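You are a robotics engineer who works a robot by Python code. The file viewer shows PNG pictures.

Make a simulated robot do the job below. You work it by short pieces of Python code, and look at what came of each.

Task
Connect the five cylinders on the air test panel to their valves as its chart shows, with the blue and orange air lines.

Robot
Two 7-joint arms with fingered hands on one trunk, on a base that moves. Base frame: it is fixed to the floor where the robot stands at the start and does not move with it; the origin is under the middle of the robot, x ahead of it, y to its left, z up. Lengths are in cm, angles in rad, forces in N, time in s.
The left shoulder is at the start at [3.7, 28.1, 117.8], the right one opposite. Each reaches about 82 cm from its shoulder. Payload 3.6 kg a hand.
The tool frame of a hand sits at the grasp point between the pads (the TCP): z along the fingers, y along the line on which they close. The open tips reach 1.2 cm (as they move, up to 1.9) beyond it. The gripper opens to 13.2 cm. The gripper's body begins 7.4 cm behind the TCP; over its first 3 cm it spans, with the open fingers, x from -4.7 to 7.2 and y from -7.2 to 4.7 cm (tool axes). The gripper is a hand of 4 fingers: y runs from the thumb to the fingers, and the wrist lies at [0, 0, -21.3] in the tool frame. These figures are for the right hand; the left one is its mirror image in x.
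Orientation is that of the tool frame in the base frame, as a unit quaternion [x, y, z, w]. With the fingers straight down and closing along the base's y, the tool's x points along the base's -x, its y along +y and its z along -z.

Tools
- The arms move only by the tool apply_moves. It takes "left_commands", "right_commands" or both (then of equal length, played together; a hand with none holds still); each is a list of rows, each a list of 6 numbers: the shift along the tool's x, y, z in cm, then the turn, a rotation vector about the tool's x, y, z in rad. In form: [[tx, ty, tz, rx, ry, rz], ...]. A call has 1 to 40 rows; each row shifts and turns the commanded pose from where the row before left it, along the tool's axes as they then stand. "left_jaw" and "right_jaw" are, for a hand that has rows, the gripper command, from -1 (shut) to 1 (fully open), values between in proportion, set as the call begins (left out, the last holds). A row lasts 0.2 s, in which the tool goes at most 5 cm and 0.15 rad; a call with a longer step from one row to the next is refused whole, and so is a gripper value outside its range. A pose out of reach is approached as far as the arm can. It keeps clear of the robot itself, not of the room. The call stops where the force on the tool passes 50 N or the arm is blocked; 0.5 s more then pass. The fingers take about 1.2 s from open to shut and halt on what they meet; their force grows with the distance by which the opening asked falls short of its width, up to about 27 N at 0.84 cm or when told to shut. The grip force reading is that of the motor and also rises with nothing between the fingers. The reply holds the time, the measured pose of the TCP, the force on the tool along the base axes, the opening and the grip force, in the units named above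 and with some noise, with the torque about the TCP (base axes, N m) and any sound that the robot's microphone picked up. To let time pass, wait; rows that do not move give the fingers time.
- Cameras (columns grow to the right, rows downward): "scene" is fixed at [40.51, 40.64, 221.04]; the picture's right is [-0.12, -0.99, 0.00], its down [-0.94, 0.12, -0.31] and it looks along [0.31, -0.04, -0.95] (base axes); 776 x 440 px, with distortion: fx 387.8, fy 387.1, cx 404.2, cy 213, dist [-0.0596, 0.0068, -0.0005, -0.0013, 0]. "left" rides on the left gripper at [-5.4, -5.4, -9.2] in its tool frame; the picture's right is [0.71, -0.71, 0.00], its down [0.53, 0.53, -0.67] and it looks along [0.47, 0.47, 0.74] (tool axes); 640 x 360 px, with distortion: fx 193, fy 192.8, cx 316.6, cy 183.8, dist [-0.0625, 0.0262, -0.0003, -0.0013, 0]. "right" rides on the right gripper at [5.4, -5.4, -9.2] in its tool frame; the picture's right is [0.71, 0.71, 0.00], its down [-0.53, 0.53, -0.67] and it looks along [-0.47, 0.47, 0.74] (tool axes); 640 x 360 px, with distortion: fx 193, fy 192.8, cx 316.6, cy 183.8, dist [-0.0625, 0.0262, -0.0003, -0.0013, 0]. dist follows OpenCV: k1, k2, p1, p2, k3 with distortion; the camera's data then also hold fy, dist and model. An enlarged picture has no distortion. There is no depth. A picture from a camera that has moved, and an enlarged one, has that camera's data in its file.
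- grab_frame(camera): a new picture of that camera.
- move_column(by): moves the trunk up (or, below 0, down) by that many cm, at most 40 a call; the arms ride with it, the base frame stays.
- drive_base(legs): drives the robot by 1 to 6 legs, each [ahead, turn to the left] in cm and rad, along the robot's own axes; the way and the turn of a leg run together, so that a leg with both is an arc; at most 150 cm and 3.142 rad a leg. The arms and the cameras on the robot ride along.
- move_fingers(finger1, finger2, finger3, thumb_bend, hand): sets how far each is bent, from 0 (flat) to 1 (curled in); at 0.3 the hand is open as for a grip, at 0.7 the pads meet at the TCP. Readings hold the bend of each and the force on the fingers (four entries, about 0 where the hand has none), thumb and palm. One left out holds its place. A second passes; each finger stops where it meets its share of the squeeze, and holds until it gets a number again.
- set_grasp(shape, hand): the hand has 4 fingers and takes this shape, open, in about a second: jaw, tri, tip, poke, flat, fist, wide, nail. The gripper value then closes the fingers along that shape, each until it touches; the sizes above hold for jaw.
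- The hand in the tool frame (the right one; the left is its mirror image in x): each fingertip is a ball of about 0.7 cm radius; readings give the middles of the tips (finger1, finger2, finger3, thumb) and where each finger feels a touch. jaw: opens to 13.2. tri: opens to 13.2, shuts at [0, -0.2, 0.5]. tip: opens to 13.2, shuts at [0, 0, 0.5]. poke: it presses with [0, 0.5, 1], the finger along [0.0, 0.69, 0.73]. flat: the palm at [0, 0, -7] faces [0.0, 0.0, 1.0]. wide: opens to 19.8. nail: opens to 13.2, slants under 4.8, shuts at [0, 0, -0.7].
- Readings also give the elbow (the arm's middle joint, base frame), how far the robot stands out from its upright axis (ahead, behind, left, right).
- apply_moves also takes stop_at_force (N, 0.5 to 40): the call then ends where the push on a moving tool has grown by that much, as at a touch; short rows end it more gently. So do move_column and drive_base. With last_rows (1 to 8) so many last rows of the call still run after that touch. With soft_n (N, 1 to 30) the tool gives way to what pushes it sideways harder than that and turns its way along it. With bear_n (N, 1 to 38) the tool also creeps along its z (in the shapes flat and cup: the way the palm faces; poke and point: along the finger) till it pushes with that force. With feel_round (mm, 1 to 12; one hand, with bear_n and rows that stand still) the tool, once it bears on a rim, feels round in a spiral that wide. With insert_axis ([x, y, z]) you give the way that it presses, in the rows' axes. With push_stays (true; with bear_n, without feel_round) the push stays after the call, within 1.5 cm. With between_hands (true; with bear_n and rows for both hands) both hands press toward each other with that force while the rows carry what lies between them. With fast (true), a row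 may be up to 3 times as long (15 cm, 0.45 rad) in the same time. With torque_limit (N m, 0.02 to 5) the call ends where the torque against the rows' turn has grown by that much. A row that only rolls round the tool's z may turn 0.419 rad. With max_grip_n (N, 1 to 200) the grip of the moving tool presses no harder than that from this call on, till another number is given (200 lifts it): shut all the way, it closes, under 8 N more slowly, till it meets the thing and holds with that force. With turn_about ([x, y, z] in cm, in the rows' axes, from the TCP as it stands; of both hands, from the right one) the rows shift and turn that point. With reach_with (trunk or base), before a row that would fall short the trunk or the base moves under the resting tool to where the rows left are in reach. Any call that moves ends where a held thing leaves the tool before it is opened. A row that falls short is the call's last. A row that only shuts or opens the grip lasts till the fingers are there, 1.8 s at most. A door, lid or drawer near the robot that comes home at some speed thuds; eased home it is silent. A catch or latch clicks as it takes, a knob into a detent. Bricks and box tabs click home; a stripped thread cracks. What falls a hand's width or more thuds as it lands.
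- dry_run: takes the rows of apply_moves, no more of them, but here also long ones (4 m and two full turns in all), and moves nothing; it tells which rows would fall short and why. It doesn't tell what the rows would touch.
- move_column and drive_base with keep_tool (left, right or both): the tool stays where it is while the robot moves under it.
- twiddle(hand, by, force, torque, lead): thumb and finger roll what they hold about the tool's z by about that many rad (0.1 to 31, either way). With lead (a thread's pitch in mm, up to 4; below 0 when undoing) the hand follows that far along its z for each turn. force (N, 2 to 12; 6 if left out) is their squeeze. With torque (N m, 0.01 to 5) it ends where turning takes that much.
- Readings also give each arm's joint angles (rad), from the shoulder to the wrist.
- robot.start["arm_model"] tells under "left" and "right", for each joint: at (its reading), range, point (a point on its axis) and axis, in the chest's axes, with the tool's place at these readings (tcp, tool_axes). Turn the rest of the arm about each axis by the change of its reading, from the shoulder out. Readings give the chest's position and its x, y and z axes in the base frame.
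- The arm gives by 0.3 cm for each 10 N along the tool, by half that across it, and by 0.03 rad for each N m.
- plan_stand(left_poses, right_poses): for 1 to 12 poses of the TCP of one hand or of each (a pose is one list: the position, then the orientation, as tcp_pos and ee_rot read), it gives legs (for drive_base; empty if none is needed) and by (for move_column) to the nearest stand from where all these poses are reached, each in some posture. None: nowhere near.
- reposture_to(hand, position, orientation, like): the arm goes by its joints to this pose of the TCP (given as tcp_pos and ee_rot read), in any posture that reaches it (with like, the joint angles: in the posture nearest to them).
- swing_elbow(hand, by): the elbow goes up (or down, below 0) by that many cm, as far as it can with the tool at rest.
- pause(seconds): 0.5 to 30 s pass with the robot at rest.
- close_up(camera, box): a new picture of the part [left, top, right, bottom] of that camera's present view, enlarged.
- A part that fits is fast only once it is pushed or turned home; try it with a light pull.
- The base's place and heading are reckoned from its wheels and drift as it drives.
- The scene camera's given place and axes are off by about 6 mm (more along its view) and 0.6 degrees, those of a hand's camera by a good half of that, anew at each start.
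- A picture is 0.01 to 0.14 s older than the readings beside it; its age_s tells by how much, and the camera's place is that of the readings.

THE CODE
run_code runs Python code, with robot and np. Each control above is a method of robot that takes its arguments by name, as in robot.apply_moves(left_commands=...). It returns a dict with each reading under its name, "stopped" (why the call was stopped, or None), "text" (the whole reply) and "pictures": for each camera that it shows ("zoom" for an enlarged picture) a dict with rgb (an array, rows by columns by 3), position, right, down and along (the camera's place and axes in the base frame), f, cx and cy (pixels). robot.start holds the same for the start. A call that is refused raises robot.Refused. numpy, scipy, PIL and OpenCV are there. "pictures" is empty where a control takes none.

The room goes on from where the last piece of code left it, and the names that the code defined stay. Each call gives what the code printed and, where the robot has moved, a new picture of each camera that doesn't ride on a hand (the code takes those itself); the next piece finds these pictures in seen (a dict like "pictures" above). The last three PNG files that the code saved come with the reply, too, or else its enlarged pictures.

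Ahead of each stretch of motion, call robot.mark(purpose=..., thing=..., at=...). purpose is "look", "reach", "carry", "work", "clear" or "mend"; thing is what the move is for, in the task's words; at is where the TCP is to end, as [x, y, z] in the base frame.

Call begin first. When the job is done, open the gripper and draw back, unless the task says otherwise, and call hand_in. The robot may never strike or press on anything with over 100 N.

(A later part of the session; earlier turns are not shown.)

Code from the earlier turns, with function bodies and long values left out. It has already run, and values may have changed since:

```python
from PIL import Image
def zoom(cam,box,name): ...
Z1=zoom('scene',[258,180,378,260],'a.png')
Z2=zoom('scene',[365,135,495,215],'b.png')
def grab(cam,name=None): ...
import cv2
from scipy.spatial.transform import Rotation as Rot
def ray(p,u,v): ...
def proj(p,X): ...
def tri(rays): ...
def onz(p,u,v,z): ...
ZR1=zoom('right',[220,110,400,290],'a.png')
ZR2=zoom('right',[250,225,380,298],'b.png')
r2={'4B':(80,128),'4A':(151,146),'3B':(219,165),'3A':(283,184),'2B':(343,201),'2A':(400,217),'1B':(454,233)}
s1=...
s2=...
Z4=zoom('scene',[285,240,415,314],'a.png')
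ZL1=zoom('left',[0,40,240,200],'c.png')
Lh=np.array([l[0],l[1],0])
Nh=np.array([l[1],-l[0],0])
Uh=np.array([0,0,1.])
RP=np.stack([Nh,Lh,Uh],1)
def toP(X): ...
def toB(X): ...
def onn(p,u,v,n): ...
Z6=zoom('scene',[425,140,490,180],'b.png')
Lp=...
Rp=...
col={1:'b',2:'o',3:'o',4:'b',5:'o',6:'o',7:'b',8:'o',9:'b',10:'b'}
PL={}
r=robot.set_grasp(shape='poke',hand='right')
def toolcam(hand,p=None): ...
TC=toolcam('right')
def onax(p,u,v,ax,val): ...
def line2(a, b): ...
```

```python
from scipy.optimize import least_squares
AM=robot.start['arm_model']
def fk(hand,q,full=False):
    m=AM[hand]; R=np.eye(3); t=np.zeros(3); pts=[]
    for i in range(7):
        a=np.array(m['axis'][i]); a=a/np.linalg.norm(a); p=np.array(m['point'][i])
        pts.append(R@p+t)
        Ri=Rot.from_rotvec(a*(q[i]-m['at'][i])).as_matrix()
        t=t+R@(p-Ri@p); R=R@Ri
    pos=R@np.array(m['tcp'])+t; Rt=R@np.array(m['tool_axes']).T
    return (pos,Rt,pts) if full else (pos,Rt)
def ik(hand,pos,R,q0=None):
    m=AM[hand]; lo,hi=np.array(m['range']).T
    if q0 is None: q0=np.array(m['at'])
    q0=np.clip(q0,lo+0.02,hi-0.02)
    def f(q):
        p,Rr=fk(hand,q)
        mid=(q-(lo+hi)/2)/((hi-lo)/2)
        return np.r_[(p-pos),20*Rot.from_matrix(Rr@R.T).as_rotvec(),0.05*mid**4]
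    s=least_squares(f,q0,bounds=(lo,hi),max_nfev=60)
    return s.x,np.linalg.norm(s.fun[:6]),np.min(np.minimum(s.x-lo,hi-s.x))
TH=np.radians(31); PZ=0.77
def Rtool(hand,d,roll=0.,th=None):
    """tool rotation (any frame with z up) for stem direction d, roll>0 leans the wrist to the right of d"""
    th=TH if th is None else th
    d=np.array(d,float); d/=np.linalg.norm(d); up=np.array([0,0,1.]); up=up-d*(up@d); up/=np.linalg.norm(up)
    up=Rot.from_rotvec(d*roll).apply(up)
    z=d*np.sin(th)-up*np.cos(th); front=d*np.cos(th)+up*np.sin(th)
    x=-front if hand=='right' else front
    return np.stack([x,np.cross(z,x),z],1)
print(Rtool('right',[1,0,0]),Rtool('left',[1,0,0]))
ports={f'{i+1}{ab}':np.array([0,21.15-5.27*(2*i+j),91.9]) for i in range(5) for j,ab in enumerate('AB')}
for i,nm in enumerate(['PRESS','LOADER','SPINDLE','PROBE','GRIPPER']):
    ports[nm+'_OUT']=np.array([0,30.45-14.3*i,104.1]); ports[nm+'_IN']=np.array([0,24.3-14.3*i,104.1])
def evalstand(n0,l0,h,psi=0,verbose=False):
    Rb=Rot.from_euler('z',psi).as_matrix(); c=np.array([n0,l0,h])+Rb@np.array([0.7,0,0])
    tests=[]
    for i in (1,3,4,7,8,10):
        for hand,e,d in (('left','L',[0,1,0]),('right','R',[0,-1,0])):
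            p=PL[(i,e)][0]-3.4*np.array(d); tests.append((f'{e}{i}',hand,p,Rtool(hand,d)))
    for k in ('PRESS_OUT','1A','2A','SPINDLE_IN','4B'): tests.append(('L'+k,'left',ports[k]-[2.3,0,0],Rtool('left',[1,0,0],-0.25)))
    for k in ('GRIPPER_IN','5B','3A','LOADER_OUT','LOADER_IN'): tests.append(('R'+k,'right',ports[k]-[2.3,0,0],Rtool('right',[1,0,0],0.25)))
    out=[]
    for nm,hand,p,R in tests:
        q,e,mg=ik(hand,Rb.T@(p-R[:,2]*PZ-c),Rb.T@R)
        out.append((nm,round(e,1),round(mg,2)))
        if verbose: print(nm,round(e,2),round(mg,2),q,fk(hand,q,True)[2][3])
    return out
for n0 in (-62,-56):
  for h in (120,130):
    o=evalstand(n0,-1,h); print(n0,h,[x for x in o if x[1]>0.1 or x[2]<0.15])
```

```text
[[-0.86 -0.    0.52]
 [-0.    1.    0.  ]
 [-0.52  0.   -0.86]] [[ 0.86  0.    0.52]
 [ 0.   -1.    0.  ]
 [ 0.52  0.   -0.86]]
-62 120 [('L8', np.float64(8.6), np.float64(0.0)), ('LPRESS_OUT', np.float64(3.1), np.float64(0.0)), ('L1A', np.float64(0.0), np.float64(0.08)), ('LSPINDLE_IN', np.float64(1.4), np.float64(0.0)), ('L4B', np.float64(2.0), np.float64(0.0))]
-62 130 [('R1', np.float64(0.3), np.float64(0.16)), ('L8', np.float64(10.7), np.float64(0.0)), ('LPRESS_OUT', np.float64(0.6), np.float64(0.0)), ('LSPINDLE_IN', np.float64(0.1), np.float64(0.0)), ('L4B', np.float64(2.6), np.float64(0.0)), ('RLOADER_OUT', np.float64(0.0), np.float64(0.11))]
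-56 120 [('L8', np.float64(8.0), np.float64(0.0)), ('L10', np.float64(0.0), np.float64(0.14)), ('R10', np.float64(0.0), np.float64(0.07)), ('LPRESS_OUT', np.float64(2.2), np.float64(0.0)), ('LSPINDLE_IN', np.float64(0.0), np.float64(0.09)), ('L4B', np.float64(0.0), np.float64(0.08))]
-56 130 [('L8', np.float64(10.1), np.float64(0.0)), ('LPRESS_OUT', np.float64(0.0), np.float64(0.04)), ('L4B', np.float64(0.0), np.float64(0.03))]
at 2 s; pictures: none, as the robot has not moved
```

```python
Q0={'left':np.array([0.9,0.8,-0.5,1.6,1.55,-1.5,0.]),'right':np.array([0.9,0.8,-0.5,1.6,1.55,-1.5,0.])}
for h in Q0: print(h,fk(h,Q0[h]))
def evalstand(n0,l0,h,psi=0,verbose=False):
    Rb=Rot.from_euler('z',psi).as_matrix(); c=np.array([n0,l0,h])+Rb@np.array([0.7,0,0])
    tests=[]
    for i in (1,3,4,7,10):
        for hand,e,d in (('left','L',[0,1,0]),('right','R',[0,-1,0])):
            p=PL[(i,e)][0]-3.4*np.array(d); tests.append((f'{e}{i}',hand,p,Rtool(hand,d)))
    for k in ('PRESS_OUT','1A','2A','SPINDLE_IN','4B'): tests.append(('L'+k,'left',ports[k]-[2.3,0,0],Rtool('left',[1,0,0],-0.25)))
    for k in ('GRIPPER_IN','5B','3A','LOADER_OUT','LOADER_IN'): tests.append(('R'+k,'right',ports[k]-[2.3,0,0],Rtool('right',[1,0,0],0.25)))
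    out=[]
    for nm,hand,p,R in tests:
        q,e,mg=ik(hand,Rb.T@(p-R[:,2]*PZ-c),Rb.T@R,Q0[hand])
        out.append((nm,round(float(e),1),round(float(mg),2)))
        if verbose: print(nm,round(e,2),round(mg,2),q,fk(hand,q,True)[2][3])
    return out
for n0 in (-64,-60,-56):
  for h in (122,130,136):
    o=evalstand(n0,-1,h); print(n0,h,[x for x in o if x[1]>0.1 or x[2]<0.15])
evalstand(-60,-1,130,verbose=True);
```

```text
left (array([ 51.48,  18.49, -16.44]), array([[ 0.71,  0.7 ,  0.1 ],
       [ 0.61, -0.54, -0.57],
       [-0.35,  0.47, -0.81]]))
right (array([ 51.48, -18.52, -16.43]), array([[-0.71,  0.7 ,  0.1 ],
       [ 0.61,  0.54,  0.57],
       [ 0.35,  0.47, -0.81]]))
-64 122 [('L4B', 0.5, 0.07), ('RLOADER_OUT', 0.4, 0.1)]
-64 130 [('L1', 0.4, 0.16), ('R1', 1.5, 0.16), ('L4B', 2.4, 0.06), ('RLOADER_OUT', 1.0, 0.06)]
-64 136 [('L1', 2.5, 0.16), ('R1', 3.5, 0.16), ('L4', 1.0, 0.16), ('L7', 0.6, 0.0), ('L4B', 4.5, 0.06), ('RLOADER_OUT', 2.1, 0.04)]
-60 122 []
-60 130 [('L4B', 0.0, 0.03)]
-60 136 [('R1', 1.2, 0.16), ('L4B', 2.1, 0.02), ('RLOADER_OUT', 0.0, 0.09)]
-56 122 [('R10', 0.0, 0.12)]
-56 130 []
-56 136 [('L4B', 0.0, 0.05)]
L1 0.0 0.43 [ 0.97  0.36 -1.13  0.82  0.69 -1.58  0.69] [ 30.14  32.11 -15.1 ]
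R1 0.0 0.49 [ 1.1   0.17 -1.34  0.61  0.89 -1.52  0.77] [ 31.31 -25.32 -13.37]
L3 0.0 0.34 [ 1.    0.44 -1.38  1.2   0.89 -1.67  1.04] [ 30.26  34.25 -14.19]
R3 0.0 0.34 [ 0.95  0.48 -1.29  1.19  0.82 -1.67  0.95] [ 29.41 -35.98 -14.83]
L4 0.0 0.41 [ 1.18  0.15 -1.62  0.99  1.15 -1.59  1.18] [ 31.91  24.17 -11.93]
R4 0.0 0.38 [ 0.79  0.77 -1.19  1.42  0.74 -1.63  0.86] [ 24.77 -45.04 -14.61]
L7 0.0 0.31 [ 1.21 -0.09 -1.67  0.98  1.23 -1.66  1.41] [ 29.69  16.99 -12.48]
R7 0.0 0.51 [ 0.61  1.11 -1.2   1.71  0.74 -1.49  0.89] [ 17.47 -53.47 -11.07]
L10 0.0 0.38 [ 1.12  0.53 -1.92  2.03  1.05 -1.63  1.93] [ 31.13  36.41 -11.34]
R10 0.0 0.37 [ 1.04  0.72 -1.87  2.08  0.94 -1.64  1.8 ] [ 28.77 -42.26 -10.98]
LPRESS_OUT 0.0 0.81 [ 0.72  1.02 -0.67  1.7   1.07 -1.11 -0.81] [21.23 51.56 -9.77]
L1A 0.0 0.97 [ 0.64  0.69 -0.77  1.54  0.71 -1.02 -0.71] [ 22.56  44.24 -18.02]
L2A 0.0 0.87 [ 0.75  0.47 -0.88  1.47  0.56 -1.1  -0.53] [ 25.89  37.45 -18.91]
LSPINDLE_IN 0.0 0.71 [ 1.28  0.31 -1.2   1.36  0.82 -1.2  -0.15] [34.08 27.91 -6.64]
L4B 0.02 0.03 [ 1.34 -0.38 -1.48  0.22  1.11 -0.71 -0.41] [25.85  8.45 -9.51]
RGRIPPER_IN 0.0 0.81 [ 0.71  1.02 -0.65  1.7   1.07 -1.12 -0.83] [ 21.02 -51.63  -9.98]
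R5B 0.0 0.98 [ 0.61  0.74 -0.73  1.54  0.77 -0.99 -0.78] [ 21.49 -45.79 -17.71]
R3A 0.0 0.65 [ 1.05  0.24 -1.23  1.2   0.62 -1.   -0.21] [ 31.07 -27.97 -14.03]
RLOADER_OUT 0.0 0.24 [ 1.59 -0.17 -1.47  0.65  1.18 -0.96 -0.2 ] [ 30.47 -11.56  -2.01]
RLOADER_IN 0.0 0.5 [ 1.47  0.09 -1.37  1.06  0.97 -1.07 -0.09] [ 33.76 -19.73  -3.23]
at 2 s; pictures: none, as the robot has not moved
```

```python
def show(r,hands=('left','right')):
    print('t',r['clock'],'stopped',r['stopped'])
    for h in hands:
        print(h,'P',toP(r[h+'_tcp_pos']),'F',np.array(r[h+'_contact_force']),'T',r[h+'_wrist_torque'],'q',np.array(r[h+'_joint angles']))
        print('   tips',r[h+'_fingertips'],'bend',r[h+'_bend'],'ff',r[h+'_finger forces'],'w',r[h+'_grip_width'])
    ex=[l for l in r['text'].split('\n') if not l.startswith(('left_','right_','clock','trunk travel','robot x','stands out','chest '))]
    if ex: print(ex)
robot.mark(purpose='reach',thing='blue air line plug',at=[41.2,7.5,122.5])
r=robot.move_fingers(finger2=0.62,thumb_bend=0.62,hand='right')
show(r,['right'])
r=robot.move_column(by=8.5)
print(r['text'])
g=grab('right','a.png')
```

```text
t 3.6 stopped None
right P [-50.88 -28.11 114.04] F [-0.3 -0.1 -0.4] T [0.02, 0.0, 0.02] q [ 1.74  0.12 -0.8   1.19  1.48 -2.01 -0.16]
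   tips [[1.88, 0.02, -2.73], [-0.06, 0.99, -0.5], [-1.88, -0.01, -2.63], [0.06, -1.64, 0.16]] bend [0.77, 0.73, 0.77, 0.63] ff [0.0, 0.0, 0.0, 0.0, 0.1, 0.0] w 2.29
clock: 5.3
left_tcp_pos: [35.96, 38.11, 107.23]
left_ee_rot: [0.0, 1.0, -0.001, -0.001]
left_contact_force: [0.0, -0.1, 0.0]
left_wrist_torque: [0.0, 0.02, -0.02]
left_grip_width: 13.19
left_grip_force: 0.1
left_shape: jaw
left_bend: [0.3, 0.3, 0.3, 0.3]
left_finger forces: [0.0, 0.0, 0.0, 0.0, 0.0, 0.0]
left_fingertips: [[-7.23, 0.05, 0.53], [-0.02, 7.3, 0.49], [7.31, 0.01, 0.5], [-0.03, -7.24, 0.52]]
left_joint angles: [0.668, 1.419, -0.517, 2.131, -1.564, 1.7, -0.74]
left_elbow: [14.41, 57.13, 124.96]
right_tcp_pos: [41.14, 7.29, 122.41]
right_ee_rot: [0.0, 1.0, 0.0, -0.001]
right_contact_force: [0.4, -0.3, 0.5]
right_wrist_torque: [-0.01, 0.04, 0.0]
right_grip_width: 2.4
right_grip_force: 0.0
right_shape: fingers
right_bend: [0.77, 0.62, 0.77, 0.63]
right_finger forces: [0.0, 0.0, 0.0, 0.0, 0.0, 0.0]
right_fingertips: [[1.88, 0.02, -2.73], [0.07, 1.97, 0.52], [-1.88, -0.01, -2.63], [-0.02, -1.75, 0.37]]
right_joint angles: [1.717, 0.11, -0.808, 1.182, 1.471, -2.007, -0.169]
right_elbow: [33.79, -18.2, 132.09]
trunk travel left (down, up): [-53.5, 14.1]
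robot x, y, heading: [-0.25, 0.03, -0.004]
stands out: [48.2, 25.0, 64.3, 35.3]
chest position: [0.36, 0.08, 125.94]
chest axes: [[1.0, 0.0, -0.0063], [0.0, 1.0, -0.0002], [0.0063, 0.0002, 1.0]]
at 5 s; pictures: scene, a.png
```

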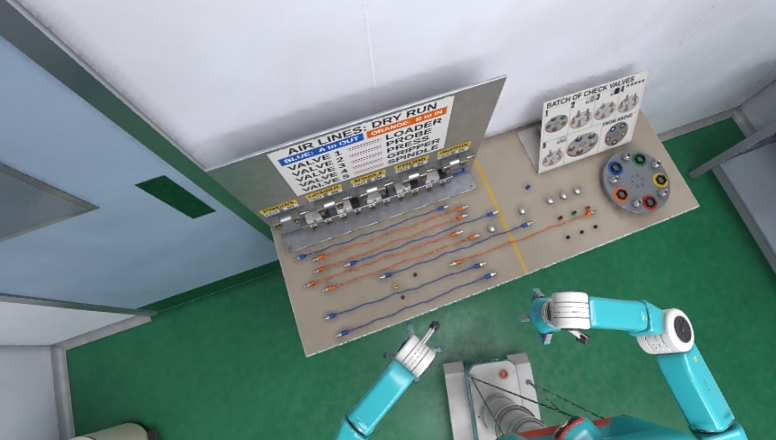

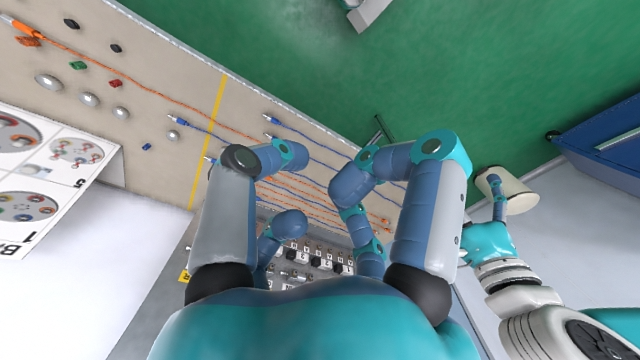

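```python
for nm,q in {'knuckle':(241,159),'j2':(284,152)}.items():
    print('thumb',nm,onax(TC,*q,0,0.75))
for nm,q in {'knuckle':(430,147),'j2':(367,156)}.items():
    print('f1',nm,onax(TC,*q,1,-0.75))
PZ=0.5
d=np.array([-np.cos(TH),0,np.sin(TH)]); pc=np.array([0,0,PZ])
z=zoom('right',[210,110,450,290],'a.png')
zt_=dict(z); zt_.update({k:TC[k] for k in ('position','right','down','along')})
im=z['rgb'].copy()
for s in [-1.3,-0.6,0,1.35,2.35,3.5,5,8]:
    u,v=proj(zt_,pc+d*s); cv2.circle(im,(int(u),int(v)),2,(255,0,0),-1)
Image.fromarray(im).save('a.png')
S=robot.grab_frame(camera='scene'); print(S.keys())
```

```text
thumb knuckle [ 0.75 -4.55 -3.55]
thumb j2 [ 0.75 -2.95 -1.34]
f1 knuckle [ 5.72 -0.75 -4.09]
f1 j2 [ 3.72 -0.75 -2.48]
dict_keys(['stopped', 'text', 'taken', 'pictures'])
at 5 s; pictures: a.png
```

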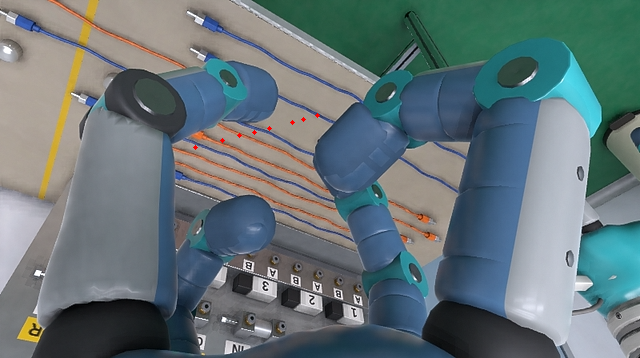

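```python
from scipy.spatial.transform import Slerp, RotationSpline
from scipy.interpolate import CubicSpline, PchipInterpolator
LAST={'r':r}
def meas(r,h): return np.array(r[h+'_tcp_pos'],float),Rot.from_quat(r[h+'_ee_rot']).as_matrix()
CMD={h:meas(r,h) for h in ('left','right')}
def upd(r): LAST['r']=r; return r
def resync(hands=('left','right')):
    for h in hands: CMD[h]=meas(LAST['r'],h)
def curve(way):
    """way: list of (pos,R). returns dense smooth curve"""
    ps=np.array([w[0] for w in way]); rs=Rot.from_matrix([w[1] for w in way])
    s=[0]
    for i in range(1,len(way)):
        s.append(s[-1]+max(np.linalg.norm(ps[i]-ps[i-1])/4.,(rs[i]*rs[i-1].inv()).magnitude()/0.12,1e-3))
    return np.array(s),ps,rs
def mkposes(ways,vmax=4.0,wmax=0.125,nmin=2):
    """ways: {hand:[(pos,R),...]} all with the same number of waypoints; common timing"""
    K=len(next(iter(ways.values())))
    full={h:[CMD[h]]+list(w) for h,w in ways.items()}
    seg=np.zeros(K)
    for h,w in full.items():
        for i in range(K):
            seg[i]=max(seg[i],np.linalg.norm(w[i+1][0]-w[i][0])/vmax,Rot.from_matrix(w[i+1][1]@w[i][1].T).magnitude()/wmax,1e-3)
    s=np.r_[0,np.cumsum(seg)]
    fs={}
    for h,w in full.items():
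        ps=np.array([x[0] for x in w]); 
        pp=PchipInterpolator(s,ps@RP) if K>1 else None
        fs[h]=((lambda t,pp=pp:pp(t)@RP.T) if K>1 else (lambda t,ps=ps:ps[0]+np.outer(t/s[-1],ps[1]-ps[0])),Slerp(s,Rot.from_matrix([x[1] for x in w])))
    n=max(nmin,int(np.ceil(s[-1]))+ (2 if s[-1]>2 else 0))
    while True:
        v=np.ones(n); 
        if n>=5: v[0]=v[-1]=0.4; v[1]=v[-2]=0.8
        t=np.clip(np.cumsum(v)/v.sum()*s[-1],0,s[-1])
        out={h:list(zip(fs[h][0](t),fs[h][1](t).as_matrix())) for h in ways}
        rows={h:torows(CMD[h],out[h]) for h in ways}
        if all(np.linalg.norm(np.array(x)[:,:3],axis=1).max()<=min(4.9,vmax*1.2) and np.linalg.norm(np.array(x)[:,3:],axis=1).max()<=0.147 for x in rows.values()): return out,rows
        n+=1
def torows(start,poses):
    p,R=start; rows=[]
    for q,Rq in poses:
        rows.append([float(x) for x in np.r_[R.T@(q-p),Rot.from_matrix(R.T@Rq).as_rotvec()]]); p,R=q,Rq
    return rows
def go(ways,vmax=4.0,wmax=0.125,nmin=2,dry=False,still=0,**kw):
    out,rows=mkposes(ways,vmax,wmax,nmin)
    for h in rows: rows[h]=rows[h]+[[0.]*6]*still
    n=len(next(iter(rows.values())))
    if dry:
        print(n,'rows;',robot.dry_run(**{h+'_commands':rows[h][:40] for h in rows})['text']); return
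    for a in range(0,n,40):
        r=upd(robot.apply_moves(**{h+'_commands':rows[h][a:a+40] for h in rows},**kw))
        if r['stopped']: break
    for h in ways:
        m=meas(r,h); tg=out[h][-1]
        e=np.linalg.norm(m[0]-tg[0]); ea=Rot.from_matrix(m[1]@tg[1].T).magnitude()
        if r['stopped'] or e>0.6 or ea>0.04:
            print('!!',h,'stopped',r['stopped'],'err',e,ea); CMD[h]=m
        else: CMD[h]=tg
    return r
def robpose(hand,pinch,d,roll=0.):
    x,y,psi=LAST['r']['robot x, y, heading']; Rb=Rot.from_euler('z',psi).as_matrix()
    R=Rb@Rtool(hand,d,roll); return (np.array([x,y,0])+Rb@np.array(pinch,float)-R[:,2]*PZ,R)
tgt=robpose('right',[40,-25,106],[0,-1,0])
go({'right':[tgt]},dry=True)
robot.mark(purpose='reach',thing='blue air line, right plug',at=list(tgt[0]))
r=go({'right':[tgt]}); show(r)
```

```text
16 rows; every row is in reach
right fingertips at the last pose, as now bent (base frame): [[39.7, -21.8, 107.9], [41.7, -25.1, 106.1], [39.7, -25.1, 109.8], [38.0, -25.0, 106.3]]
t 8.9 stopped None
left P [-49.01   3.2  107.34] F [ 0.6 -0.3 -0.3] T [0.02, -0.02, 0.02] q [ 0.68  1.42 -0.51  2.13 -1.55  1.71 -0.74]
   tips [[-7.23, 0.05, 0.53], [-0.02, 7.3, 0.49], [7.31, 0.01, 0.5], [-0.03, -7.24, 0.52]] bend [0.3, 0.3, 0.3, 0.3] ff [0.1, 0.0, 0.0, 0.1, 0.0, 0.1] w 13.19
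right P [-59.47 -59.   106.39] F [ 0.  -0.3  0.7] T [0.0, 0.01, -0.04] q [ 1.72  0.85 -1.7   1.96  1.62 -1.72  1.41]
   tips [[1.88, 0.02, -2.73], [0.07, 1.97, 0.52], [-1.88, -0.01, -2.63], [-0.02, -1.75, 0.37]] bend [0.77, 0.62, 0.77, 0.63] ff [0.0, 0.1, 0.0, 0.1, 0.0, 0.1] w 2.4
["right joints allow a turn about the tool's z of: [1.571, -4.363]"]
at 9 s; pictures: scene
```

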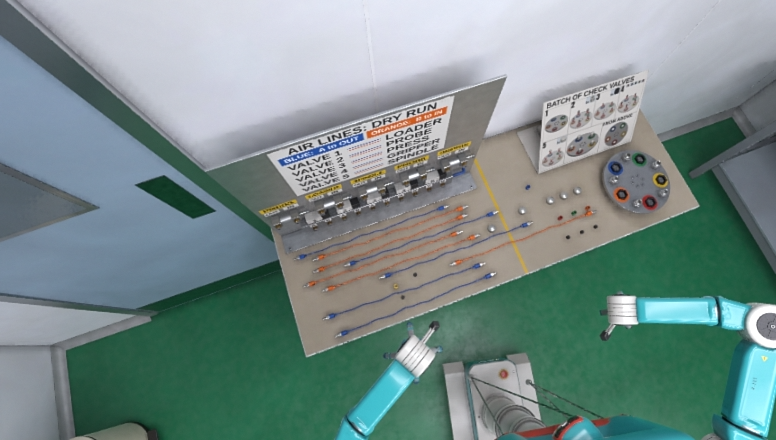

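```python
qa=np.array(r['left_joint angles']); qb=np.array(r['right_joint angles'])
C=np.array(r['chest position'])
for t in np.linspace(0,1,9): print(t,fk('left',qa+(qb-qa)*t)[0]+C)
tgt=robpose('left',[40,25,106],[0,1,0])
robot.mark(purpose='reach',thing='blue air line, left plug',at=list(tgt[0]))
r=upd(robot.set_grasp(shape='poke',hand='left'))
r=upd(robot.move_fingers(finger2=0.62,thumb_bend=0.62,hand='left'))
try:
    r=upd(robot.reposture_to(hand='left',position=list(tgt[0]),orientation=list(Rot.from_matrix(tgt[1]).as_quat()),like=list(qb)))
    CMD['left']=tgt
except robot.Refused as e: print('refused',e)
show(r)
```

```text
0.0 [ 36.09  38.27 107.78]
0.125 [ 36.13  23.75 110.47]
0.25 [ 37.21  13.26 118.16]
0.375 [ 41.89   7.81 125.19]
0.5 [ 48.98   5.99 126.56]
0.625 [ 54.4    6.75 121.12]
0.75 [ 54.42  10.43 112.31]
0.875 [ 48.56  17.12 106.03]
1.0 [ 39.77  24.82 106.94]
t 17.4 stopped None
left P [-48.38 -10.93 106.39] F [-0.8 -0.7 -0.5] T [0.0, -0.01, -0.02] q [ 1.69  0.84 -1.67  1.96  1.6  -1.74  1.41]
   tips [[-2.04, 0.0, -2.7], [-0.05, 2.0, 0.59], [2.05, 0.03, -2.67], [-0.06, -1.54, 0.22]] bend [0.76, 0.62, 0.76, 0.63] ff [0.0, 0.0, 0.1, 0.1, 0.0, 0.1] w 2.34
right P [-59.47 -59.   106.39] F [ 0.   0.6 -0.6] T [0.0, 0.0, 0.04] q [ 1.71  0.85 -1.7   1.96  1.62 -1.71  1.41]
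   tips [[1.88, 0.02, -2.73], [0.07, 1.97, 0.52], [-1.88, -0.01, -2.63], [-0.02, -1.75, 0.37]] bend [0.77, 0.62, 0.77, 0.63] ff [0.1, 0.0, 0.1, 0.1, 0.1, 0.0] w 2.4
at 17 s; pictures: scene
```

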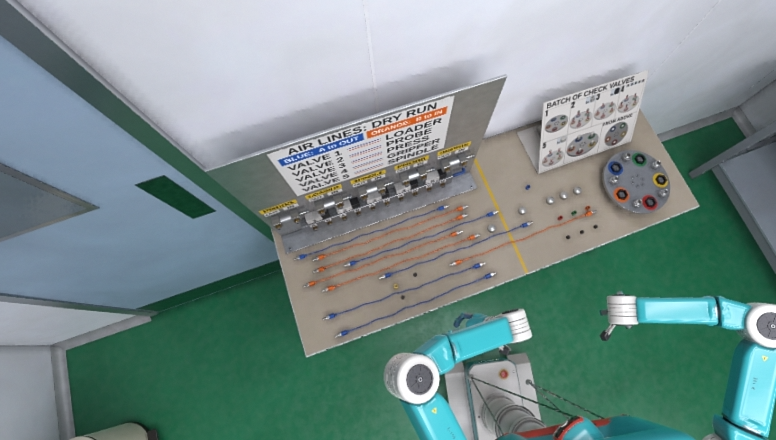

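```python
x,y,psi=r['robot x, y, heading']; hd=np.arctan2(Nh[1],Nh[0])
def arcs(legs,x,y,psi):
    for s,a in legs:
        if abs(a)<1e-6: x+=s*np.cos(psi); y+=s*np.sin(psi)
        else: x+=s/a*(np.sin(psi+a)-np.sin(psi)); y-=s/a*(np.cos(psi+a)-np.cos(psi))
        psi+=a
    return np.array([x,y,psi])
G=toB([-59,-1,0])
sol=least_squares(lambda v:arcs([(v[0],v[1]),(v[0],hd-psi-v[1])],x,y,psi)[:2]-G[:2],[22,1.2]).x
legs=[[float(sol[0]),float(sol[1])],[float(sol[0]),float(hd-psi-sol[1])]]; print(legs,G)
robot.mark(purpose='reach',thing='air test panel and its air lines',at=list(toB([-19,-26,106.4])))
r=upd(robot.drive_base(legs=legs)); resync(); show(r); print(r['robot x, y, heading'],toP(r['robot x, y, heading'][:2]+[0]),r['chest position'])
VL1=grab('left','a.png'); VR1=grab('right','b.png')
```

```text
[[23.185807947920186, 1.60888809114623], [23.185807947920186, -1.3806913401030452]] [27.26 31.88  0.  ]
t 25.6 stopped None
left P [-19.59  24.98 106.39] F [-0.2 -1.4  0. ] T [-0.02, 0.02, 0.0] q [ 1.68  0.85 -1.66  1.96  1.6  -1.74  1.4 ]
   tips [[-2.04, 0.0, -2.7], [-0.05, 2.0, 0.59], [2.05, 0.03, -2.67], [-0.06, -1.54, 0.22]] bend [0.76, 0.62, 0.76, 0.63] ff [0.0, 0.1, 0.0, 0.1, 0.0, 0.1] w 2.34
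right P [-19.35 -24.5  106.59] F [0.1 0.5 0.1] T [-0.02, 0.0, -0.02] q [ 1.71  0.85 -1.7   1.96  1.62 -1.72  1.41]
   tips [[1.88, 0.02, -2.73], [0.07, 1.97, 0.52], [-1.88, -0.01, -2.63], [-0.02, -1.75, 0.37]] bend [0.77, 0.62, 0.77, 0.63] ff [0.1, 0.0, 0.1, 0.0, 0.0, 0.0] w 2.4
['cut short: leg 1']
[27.05, 32.49, 0.231] [-59.07  -0.36   0.  ] [27.04, 32.88, 125.97]
at 26 s; pictures: scene, a.png, b.png
```

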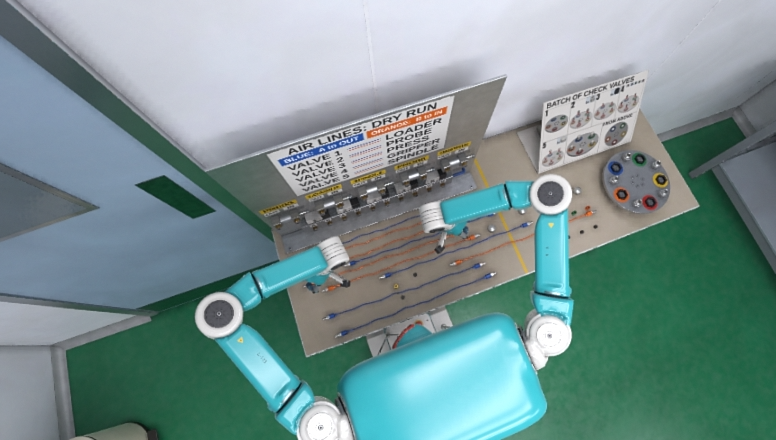

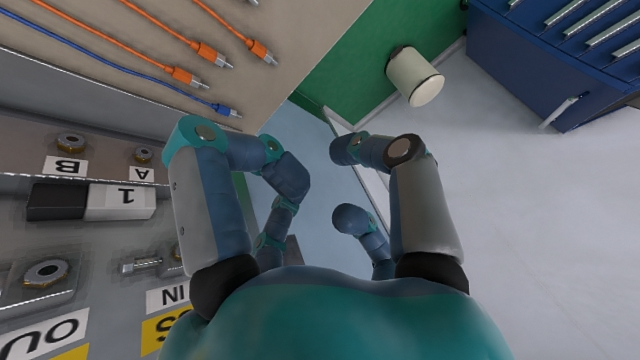

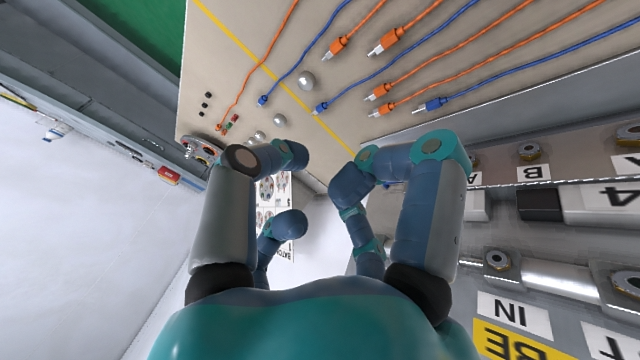

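```python
def zoomat(cam,base,X,half=53):
    u,v=proj(base,X); H,W=base['rgb'].shape[:2]; hh=half*H/W
    l=int(round(np.clip(u-half,0,W-2*half))); t=int(round(np.clip(v-hh,0,H-2*hh)))
    return robot.close_up(camera=cam,box=[l,t,l+int(2*half),t+int(round(2*hh))])['pictures']['zoom']
def mosaic(ims,name,cols=2):
    H=max(i.shape[0] for i in ims); W=max(i.shape[1] for i in ims); rows=(len(ims)+cols-1)//cols
    M=np.zeros((rows*H,cols*W,3),np.uint8)
    for k,i in enumerate(ims): M[(k//cols)*H:(k//cols)*H+i.shape[0],(k%cols)*W:(k%cols)*W+i.shape[1]]=i
    Image.fromarray(M).save(name)
def dot(z,Xs,c=(255,0,0),im=None):
    im=z['rgb'].copy() if im is None else im
    for X in np.atleast_2d(Xs):
        u,v=proj(z,X)
        if abs(u)<5000 and abs(v)<5000: cv2.circle(im,(int(round(u)),int(round(v))),2,c,-1)
    return im
zs=[zoomat('left',VL1,toB(PL[(1,'L')][0]-[0,2,0])),zoomat('right',VR1,toB(PL[(1,'R')][0]+[0,2,0])),zoomat('left',VL1,toB(ports['1B'])),zoomat('right',VR1,toB(ports['4B']))]
allp=np.array([toB(v) for v in ports.values()]+[toB(x) for v in PL.values() for x in v])
mosaic([dot(z,[X for X in allp if (X-z['position'])@z['along']>1]) for z in zs],'a.png')
```

```text
at 26 s; pictures: a.png
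```

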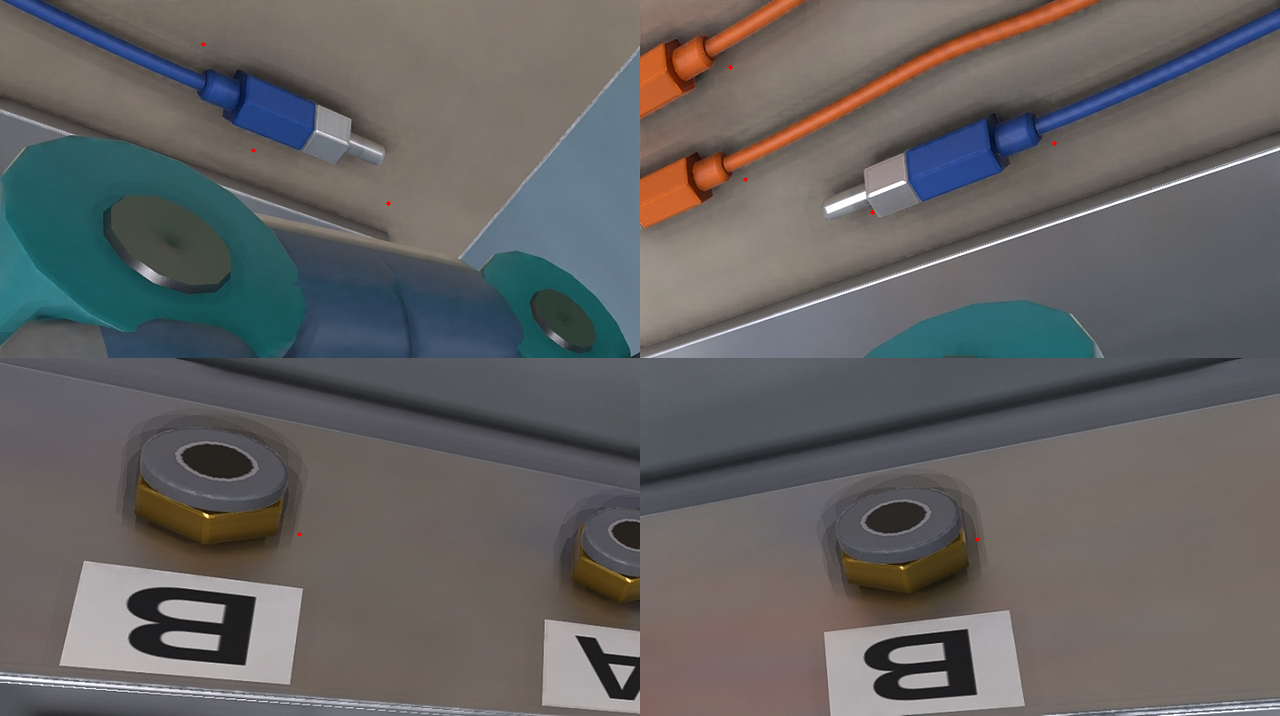

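```python
def findhole(z,X=None,uv=None,rad=0.3,maxd=None):
    g=cv2.GaussianBlur(z['rgb'].astype(np.float32).mean(2),(0,0),0.8)
    if uv is None: uv=proj(z,X)
    dist=np.linalg.norm(X-z['position']); rp=z['f']*rad/((X-z['position'])@z['along'])
    maxd=maxd or rp*6
    best=[]
    for thr in range(30,120,8):
        cs,_=cv2.findContours((g<thr).astype(np.uint8),cv2.RETR_LIST,cv2.CHAIN_APPROX_NONE)
        for c in cs:
            if len(c)<14: continue
            A=cv2.contourArea(c)
            if not 0.2*np.pi*rp*rp<A<2.5*np.pi*rp*rp: continue
            e=cv2.fitEllipse(c); ea=np.pi*e[1][0]*e[1][1]/4
            if abs(A/ea-1)>0.04 or max(e[1])/2<0.7*rp or max(e[1])/2>1.6*rp: continue
            d=np.linalg.norm(np.array(e[0])-uv)
            if d>maxd: continue
            m1=np.zeros(g.shape,np.uint8); m2=m1.copy(); m3=m1.copy()
            cv2.ellipse(m1,(e[0],(e[1][0]*.7,e[1][1]*.7),e[2]),1,-1); cv2.ellipse(m2,(e[0],(e[1][0]*1.7,e[1][1]*1.7),e[2]),1,-1); cv2.ellipse(m3,(e[0],(e[1][0]*1.15,e[1][1]*1.15),e[2]),1,-1)
            ring=g[(m2>0)&(m3==0)]; con=np.percentile(ring,10)-g[m1>0].mean()
            if con>12: best.append((e[0],con,max(e[1])/2/rp*rad))
    if not best: return None
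    pts=np.array([b[0] for b in best]); k=np.argmin(np.linalg.norm(pts-uv,axis=1)); sel=np.linalg.norm(pts-pts[k],axis=1)<3
    return np.median(pts[sel],0),np.median([b[2] for b,s in zip(best,sel) if s])
def inview(p,X,m=4):
    if (X-p['position'])@p['along']<0.35*np.linalg.norm(X-p['position']): return False
    u,v=proj(p,X); H,W=p['rgb'].shape[:2]; return m<u<W-m and m<v<H-m
out=[];H1={}
for cam,V in (('left',VL1),('right',VR1)):
    for k,pp in ports.items():
        X=toB(pp)
        if inview(V,X,-15):
            z=zoomat(cam,V,X); f=findhole(z,X,maxd=250)
            print(cam,k,f)
            if f: 
                H1[(cam,k)]=(z,f[0]); im=z['rgb'].copy(); cv2.drawMarker(im,tuple(int(round(a)) for a in f[0]),(0,255,0),0,12); cv2.putText(im,cam+k,(5,20),0,0.7,(255,0,0),2); out.append(cv2.resize(im,(320,179)))
mosaic(out,'a.png',4)
zs=[zoomat('left',VL1,toB(PL[(2,'L')][0]-[1,1,0])),zoomat('left',VL1,toB(PL[(5,'L')][0]-[0,2,0])),zoomat('right',VR1,toB(PL[(2,'R')][0]+[-1,1,0])),zoomat('right',VR1,toB(PL[(5,'R')][0]+[-2,-2,0]))]
zsA=zs; mosaic([z['rgb'] for z in zs],'b.png')
```

```text
left 1A (array([271.13, 117.42]), np.float64(0.4787286439678552))
left 1B None
left PRESS_OUT None
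left PRESS_IN None
left LOADER_OUT None
right 4B None
right 5A None
right 5B None
right PROBE_IN (array([250.96, 174.97]), np.float64(0.4786370159014556))
right GRIPPER_OUT None
right GRIPPER_IN None
at 26 s; pictures: a.png, b.png
```

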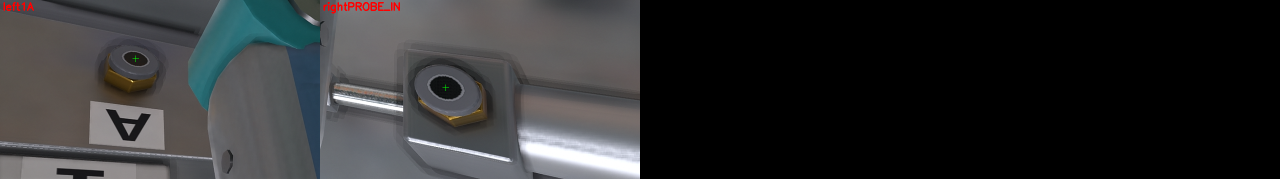

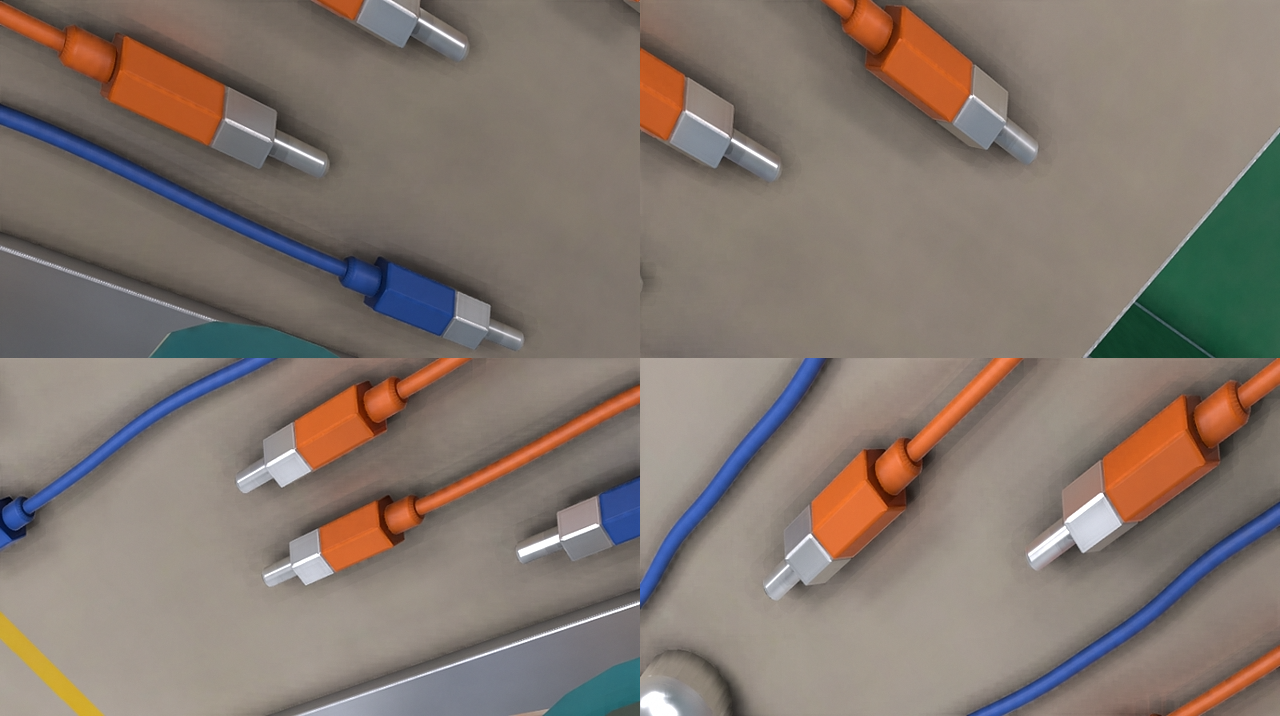

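```python
from scipy.optimize import minimize
def findhole(z,X,win=2.0,dbg=None):
    sc=50.; N=int(2*win*sc); gx=(np.arange(N)-N/2+.5)/sc
    A,B=np.meshgrid(gx,gx); pts=X+A.reshape(-1,1)*(-Lh)+B.reshape(-1,1)*(-Uh)
    uv=proj(z,pts).reshape(N,N,2).astype(np.float32)
    W=cv2.remap(z['rgb'],uv[...,0],uv[...,1],cv2.INTER_LINEAR,borderValue=(128,128,128))
    g=W.astype(np.float32).mean(2); best=None
    for rad in (0.27,0.30,0.33,0.36,0.39):
        k=int(0.62*sc); yy,xx=np.mgrid[-k:k+1,-k:k+1]; rr=np.hypot(xx,yy)/sc
        inn=np.clip((rad-rr)*sc+.5,0,1)*(rr>rad*0.5); ring=np.clip((rr-rad)*sc+.5,0,1)*(rr<rad*1.45)
        lg=np.log(g+10); mi=cv2.filter2D(lg,-1,inn/inn.sum()); mo=cv2.filter2D(lg,-1,ring/ring.sum())
        full=(rr<rad*0.85).astype(np.float32); full/=full.sum(); sd=np.sqrt(np.maximum(cv2.filter2D(lg*lg,-1,full)-cv2.filter2D(lg,-1,full)**2,0))
        s=mo-mi-sd; i,j=np.unravel_index(np.argmax(s),s.shape)
        if best is None or s[i,j]>best[0]: best=(float(s[i,j]),i,j,rad)
    s,i,j,rad=best; Xh=X+gx[j]*(-Lh)+gx[i]*(-Uh)
    if dbg is not None:
        cv2.circle(W,(int(j),int(i)),int(rad*sc),(0,255,0) if s>0.5 else (255,0,0),1); dbg.append(cv2.resize(W,(200,200)))
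    return Xh,s,rad
DIM=dict(Rc=0.78,s1=1.2,s2=2.15,s3=4.15,s4=4.9,rb=0.45,rs=0.3)
def prism(tip,a,up,s0,s1,R,n=6,ph=0.):
    side=np.cross(up,a); side/=np.linalg.norm(side); up=np.cross(a,side); t=np.arange(n)*2*np.pi/n+ph
    ring=R*(np.outer(np.cos(t),side)+np.outer(np.sin(t),up))
    return np.r_[tip-a*s0+ring,tip-a*s1+ring]
def hullmask(z,pts,shape,sc,off):
    uv=(proj(z,pts)-off+0.5)*sc-0.5; h=cv2.convexHull(np.round(uv*16).astype(np.int32)); m=np.zeros(shape,np.uint8)
    cv2.fillConvexPoly(m,h,255,cv2.LINE_8,4); return m>0
def colormask(rgb,c):
    x=rgb.astype(np.float32)+1; R,G,B=x[...,0],x[...,1],x[...,2]
    return (B/R>2.1)&(B/G>1.65) if c=='b' else (R/B>2.3)&(R/G>1.55)
def plugscore(z,M,off,sc,tip,a,up,D,ph=0.):
    sh=M.shape
    m=hullmask(z,prism(tip,a,up,D['s2'],D['s3'],D['Rc'],6,ph),sh,sc,off)|hullmask(z,prism(tip,a,up,D['s3'],D['s4'],D['rb'],12),sh,sc,off)
    if (z['position']-(tip-a*D['s2']))@a>0: m&=~hullmask(z,prism(tip,a,up,D['s1'],D['s2'],D['Rc'],6,ph),sh,sc,off)
    return m
def fitplug(z,tip0,a0,c,D=None,dims=False,search=1.6,dbg=None):
    D=dict(D or DIM); ctr=tip0-a0*3.2
    box=proj(z,np.array([ctr+[i,j,k] for i in(-4,4) for j in(-4,4) for k in (-1,1)])); H,W=z['rgb'].shape[:2]
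    x0,y0=np.clip(box.min(0),0,[W,H]).astype(int); x1,y1=np.clip(box.max(0),0,[W,H]).astype(int); off=np.array([x0,y0])
    sc=2 if z['f']/np.linalg.norm(ctr-z['position'])<30 else 1
    crop=cv2.resize(z['rgb'][y0:y1,x0:x1],None,fx=sc,fy=sc,interpolation=cv2.INTER_LINEAR); M=colormask(crop,c); Wt=np.where(M,1.,-1.)
    b0=np.cross(Uh,a0)
    def mk(v):
        a=Rot.from_euler('z',v[2]*0.2).apply(a0); d=dict(D)
        if len(v)>3: d['Rc']+=v[3]*.3; d['s3']+=v[4]*.3; d['s4']+=v[5]*.3; d['rb']+=v[6]*.3
        return ctr+a0*v[0]+b0*v[1]+a*3.2,a,d
    def cost(v):
        tip,a,d=mk(v); m=plugscore(z,M,off,sc,tip,a,Uh,d); return -Wt[m].sum()
    gs=[(cost([i,j,0]),i,j) for i in np.arange(-search,search+.01,.4) for j in np.arange(-min(search,1.2),min(search,1.2)+.01,.4)]
    v=np.array(list(min(gs)[1:])+[0]+([0]*4 if dims else []))
    for st in (0.25,0.08): v=minimize(cost,v,method='Nelder-Mead',options=dict(initial_simplex=np.r_[[v],v+st*np.eye(len(v))],xatol=3e-3,fatol=1,maxfev=500)).x
    tip,a,d=mk(v); m=plugscore(z,M,off,sc,tip,a,Uh,d); q=M[m].mean() if m.any() else 0
    if dbg is not None:
        im=crop.copy(); cs,_=cv2.findContours(m.astype(np.uint8),cv2.RETR_LIST,cv2.CHAIN_APPROX_NONE); cv2.drawContours(im,cs,-1,(0,255,0),1)
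        u=(proj(z,tip)-off+.5)*sc; cv2.drawMarker(im,(int(u[0]),int(u[1])),(255,0,0),0,8)
        cu=(proj(z,tip-a*2.5)-off+.5)*sc; w=int(3.6*z['f']*sc/((ctr-z['position'])@z['along']))
        dbg.append(cv2.resize(cv2.getRectSubPix(im,(2*w,2*w),(float(cu[0]),float(cu[1]))),(300,300)))
    return tip,a,q,d
dbg=[]; H1={}
for cam,V in (('left',VL1),('right',VR1)):
    for k,pp in ports.items():
        X=toB(pp)
        if inview(V,X,-15):
            z=zoomat(cam,V,X); Xh,s,rad=findhole(z,X,dbg=dbg); print(cam,k,toP(Xh)-pp,round(s,2),rad)
            if s>0.5: H1[(cam,k)]=(V,Xh)
mosaic(dbg,'a.png',6)
dbg=[]
for z,i,e in ((zsA[0],2,'L'),(zsA[0],1,'L'),(zsA[1],5,'L'),(zsA[2],2,'R'),(zsA[2],3,'R'),(zsA[3],5,'R'),(zsA[3],6,'R'),(Z4,2,'L')):
    t0=PL[(i,e)][0].copy(); t0[2]=85.0
    tip,a,q,d=fitplug(z,toB(t0),Lh*(1 if e=='L' else -1),col[i],dims=True,dbg=dbg); print(i,e,toP(tip)-t0,a@RP,round(q,2),{k:round(float(v),2) for k,v in d.items()})
mosaic(dbg,'b.png',4)
```

```text
left 1A [-0.   -0.71 -1.43] 0.82 0.36
left 1B [ 0.   -1.05 -1.37] 0.79 0.36
left PRESS_OUT [ 0.   -1.59  1.99] 0.28 0.3
left PRESS_IN [-0.   -0.91  0.89] 0.25 0.27
left LOADER_OUT [ 0.   -0.97 -0.11] 1.16 0.36
right 4B [ 0.   -0.95 -0.81] 0.69 0.36
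right 5A [ 0.   -0.47  0.77] 0.21 0.33
right 5B [0.   0.37 1.25] 0.05 0.36
right PROBE_IN [ 0.   -0.89  0.09] 1.2 0.36
right GRIPPER_OUT [-0.    0.41  1.65] 0.05 0.3
right GRIPPER_IN [0.   1.31 1.99] 0.2 0.39
2 L [-1.12 -1.06  0.  ] [-0.01  1.    0.  ] 0.94 {'Rc': 0.77, 's1': 1.2, 's2': 2.15, 's3': 3.9, 's4': 5.2, 'rb': 0.37, 'rs': 0.3}
1 L [-1.06 -0.96  0.  ] [0. 1. 0.] 0.96 {'Rc': 0.73, 's1': 1.2, 's2': 2.15, 's3': 3.95, 's4': 5.28, 'rb': 0.19, 'rs': 0.3}
5 L [-1.33 -0.97  0.  ] [0. 1. 0.] 0.93 {'Rc': 0.73, 's1': 1.2, 's2': 2.15, 's3': 4.16, 's4': 4.97, 'rb': 0.45, 'rs': 0.3}
2 R [-0.28 -1.05  0.  ] [ 0.01 -1.    0.  ] 0.92 {'Rc': 0.75, 's1': 1.2, 's2': 2.15, 's3': 4.2, 's4': 4.98, 'rb': 0.36, 'rs': 0.3}
3 R [-0.35 -1.09  0.  ] [ 0.02 -1.    0.  ] 0.93 {'Rc': 0.74, 's1': 1.2, 's2': 2.15, 's3': 4.2, 's4': 4.96, 'rb': 0.36, 'rs': 0.3}
5 R [-0.47 -0.98  0.  ] [-0.01 -1.    0.  ] 0.95 {'Rc': 0.74, 's1': 1.2, 's2': 2.15, 's3': 3.94, 's4': 5.03, 'rb': 0.37, 'rs': 0.3}
6 R [-0.59 -1.08  0.  ] [ 0. -1.  0.] 0.94 {'Rc': 0.73, 's1': 1.2, 's2': 2.15, 's3': 4.06, 's4': 5.13, 'rb': 0.34, 'rs': 0.3}
2 L [ 0.03 -0.02  0.  ] [-0.02  1.    0.  ] 0.93 {'Rc': 0.69, 's1': 1.2, 's2': 2.15, 's3': 4.0, 's4': 5.26, 'rb': 0.36, 'rs': 0.3}
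at 26 s; pictures: a.png, b.png
```

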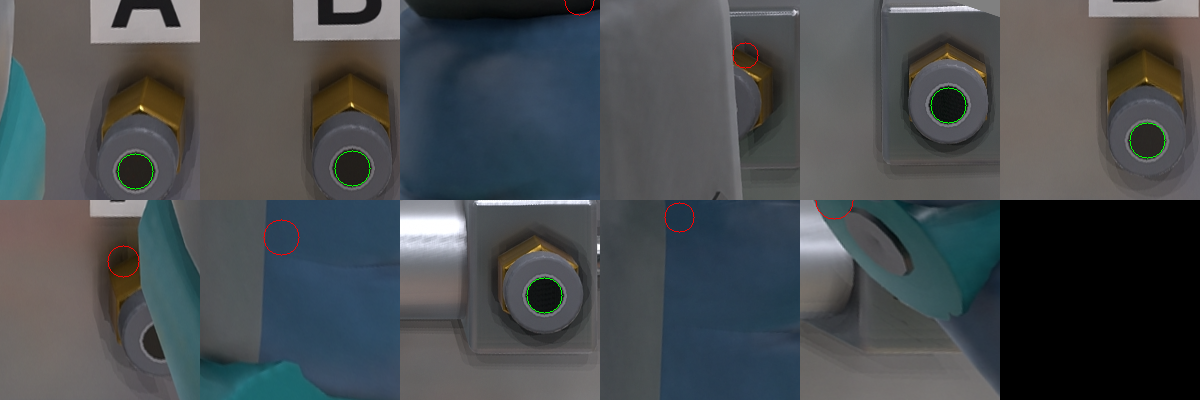

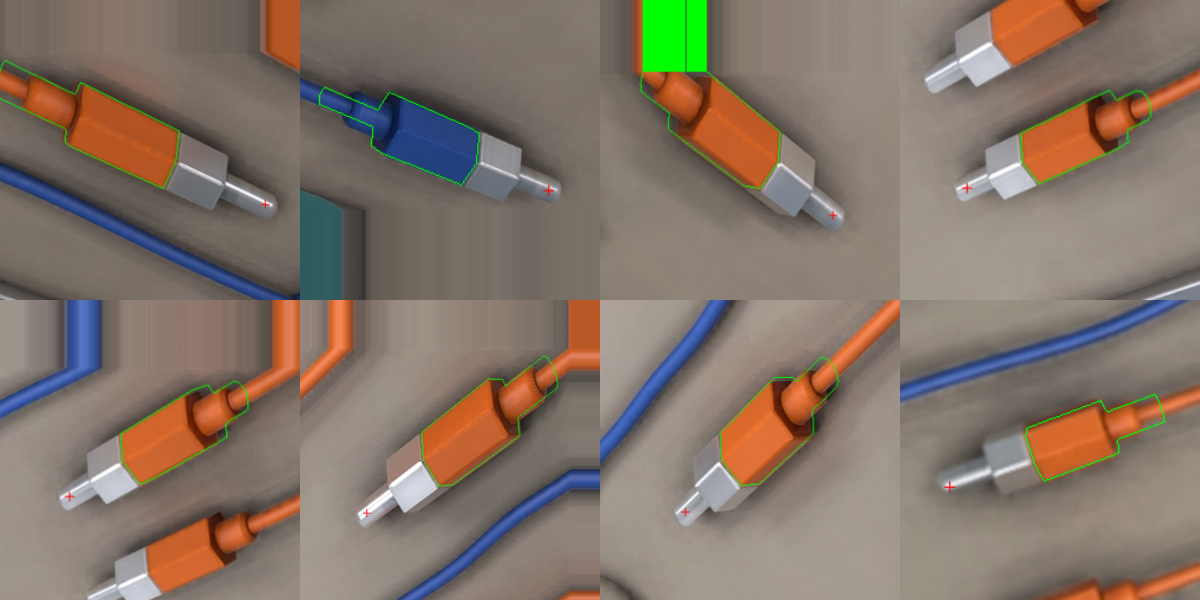

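```python
DIM=dict(Rc=0.75,s1=1.25,s2=2.25,s3=4.2,s4=4.9,rb=0.42,rs=0.3)
def colormask(rgb,c):
    x=rgb.astype(np.float32)+2; R,G,B=x[...,0],x[...,1],x[...,2]
    return (B/R>1.9)&(B/G>1.55) if c=='b' else (R/B>2.1)&(R/G>1.5)
OBS=[]; VIEWS={}; STAND={'cur':1}
def camR(p): 
    M=np.stack([p['right'],p['down'],p['along']],1); u,_,vt=np.linalg.svd(M); return u@vt
def addobs(view,cam,stand,p,X,lm,sig=0.0012):
    """p: picture as used to get the 3D point X (maybe corrected); raw pose in p['raw']"""
    d=camR(p).T@(X-p['position']); d/=np.linalg.norm(d)
    raw=p.get('raw',(np.array(p['position']),camR(p)))
    VIEWS[view]=(cam,stand,raw[0],raw[1]); OBS.append((view,lm,d,sig))
for (cam,k),(V,Xh) in H1.items(): addobs('V1'+cam,cam,1,V,Xh,k)
dbg=[]
for z,D in ((Z1,s1),(Z2,s2)):
    for k in D:
        Xh,s,rad=findhole(z,onn(z,*D[k],0),win=1.0,dbg=dbg)
        if s>0.2: addobs('S','scene',0,z,Xh,k,0.0006)
        else: print('weak',k,s)
for k in r2:
    Xh,s,rad=findhole(ZR2,onn(ZR2,*r2[k],0),win=1.0,dbg=dbg); addobs('R0','right',0,ZR2,Xh,k)
mosaic(dbg,'a.png',8); dbg=[]
YAW={}
def plugobs(view,cam,stand,z,i,e,t0,search=0.8,sig=0.0015):
    tip,a,q,d=fitplug(z,toB(t0),Lh*(1 if e=='L' else -1),col[i],search=search,dbg=dbg)
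    if q>0.85: addobs(view,cam,stand,z,tip-a*3.2,(i,e),sig)
    else: print('bad',view,i,e,q)
    return tip,a
for i in range(1,11):
    for e,D in (('L',Lp),('R',Rp)):
        tip,a=plugobs('S','scene',0,D[i][0],i,e,PL[(i,e)][0],0.4,0.0006); YAW[(i,e)]=a@RP
mosaic([cv2.resize(x,(160,160)) for x in dbg],'b.png',8); dbg=[]
for i,e in ((10,'R'),(9,'R'),(8,'L'),(6,'R'),(5,'R'),(7,'L'),(4,'L')): plugobs('R0','right',0,ZR1,i,e,PL[(i,e)][0],sig=0.002)
for i,e in ((9,'L'),(6,'L'),(5,'L')): plugobs('L0','left',0,ZL1,i,e,PL[(i,e)][0]-[0,0,.5],sig=0.002)
for z,i,e in ((zsA[0],2,'L'),(zsA[0],1,'L'),(zsA[1],5,'L')): plugobs('V1left','left',1,z,i,e,PL[(i,e)][0]+[-1.1,-1,-.5])
for z,i,e in ((zsA[2],2,'R'),(zsA[2],3,'R'),(zsA[3],5,'R'),(zsA[3],6,'R')): plugobs('V1right','right',1,z,i,e,PL[(i,e)][0]+[-.4,-1,-.5])
for i,e in ((1,'R'),(4,'R'),(7,'R')):
    t0=PL[(i,e)][0]+[-.4,-1,-.5]; plugobs('V1right','right',1,zoomat('right',VR1,toB(t0+[0,2,0])),i,e,t0)
mosaic([cv2.resize(x,(200,200)) for x in dbg],'c.png',6)
```

```text
weak 2A 0.17752429842948914
weak 3A 0.19217312335968018
bad S 1 L 0.829092654824772
bad S 1 R 0.8090787716955942
bad S 4 L 0.8050036791758646
bad S 4 R 0.8093543467208948
bad S 7 L 0.8163716814159292
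bad S 7 R 0.8052669726987195
bad S 9 L 0.833690527218174
bad S 9 R 0.8188865398167724
bad S 10 L 0.8450499168053245
bad S 10 R 0.8277752398355414
bad R0 10 R 0.8363148479427549
bad R0 9 R 0.8006166495375129
bad R0 7 L 0.7724014336917563
bad R0 4 L 0.6680851063829787
bad V1right 7 R 0.82625
at 26 s; pictures: a.png, b.png, c.png
```

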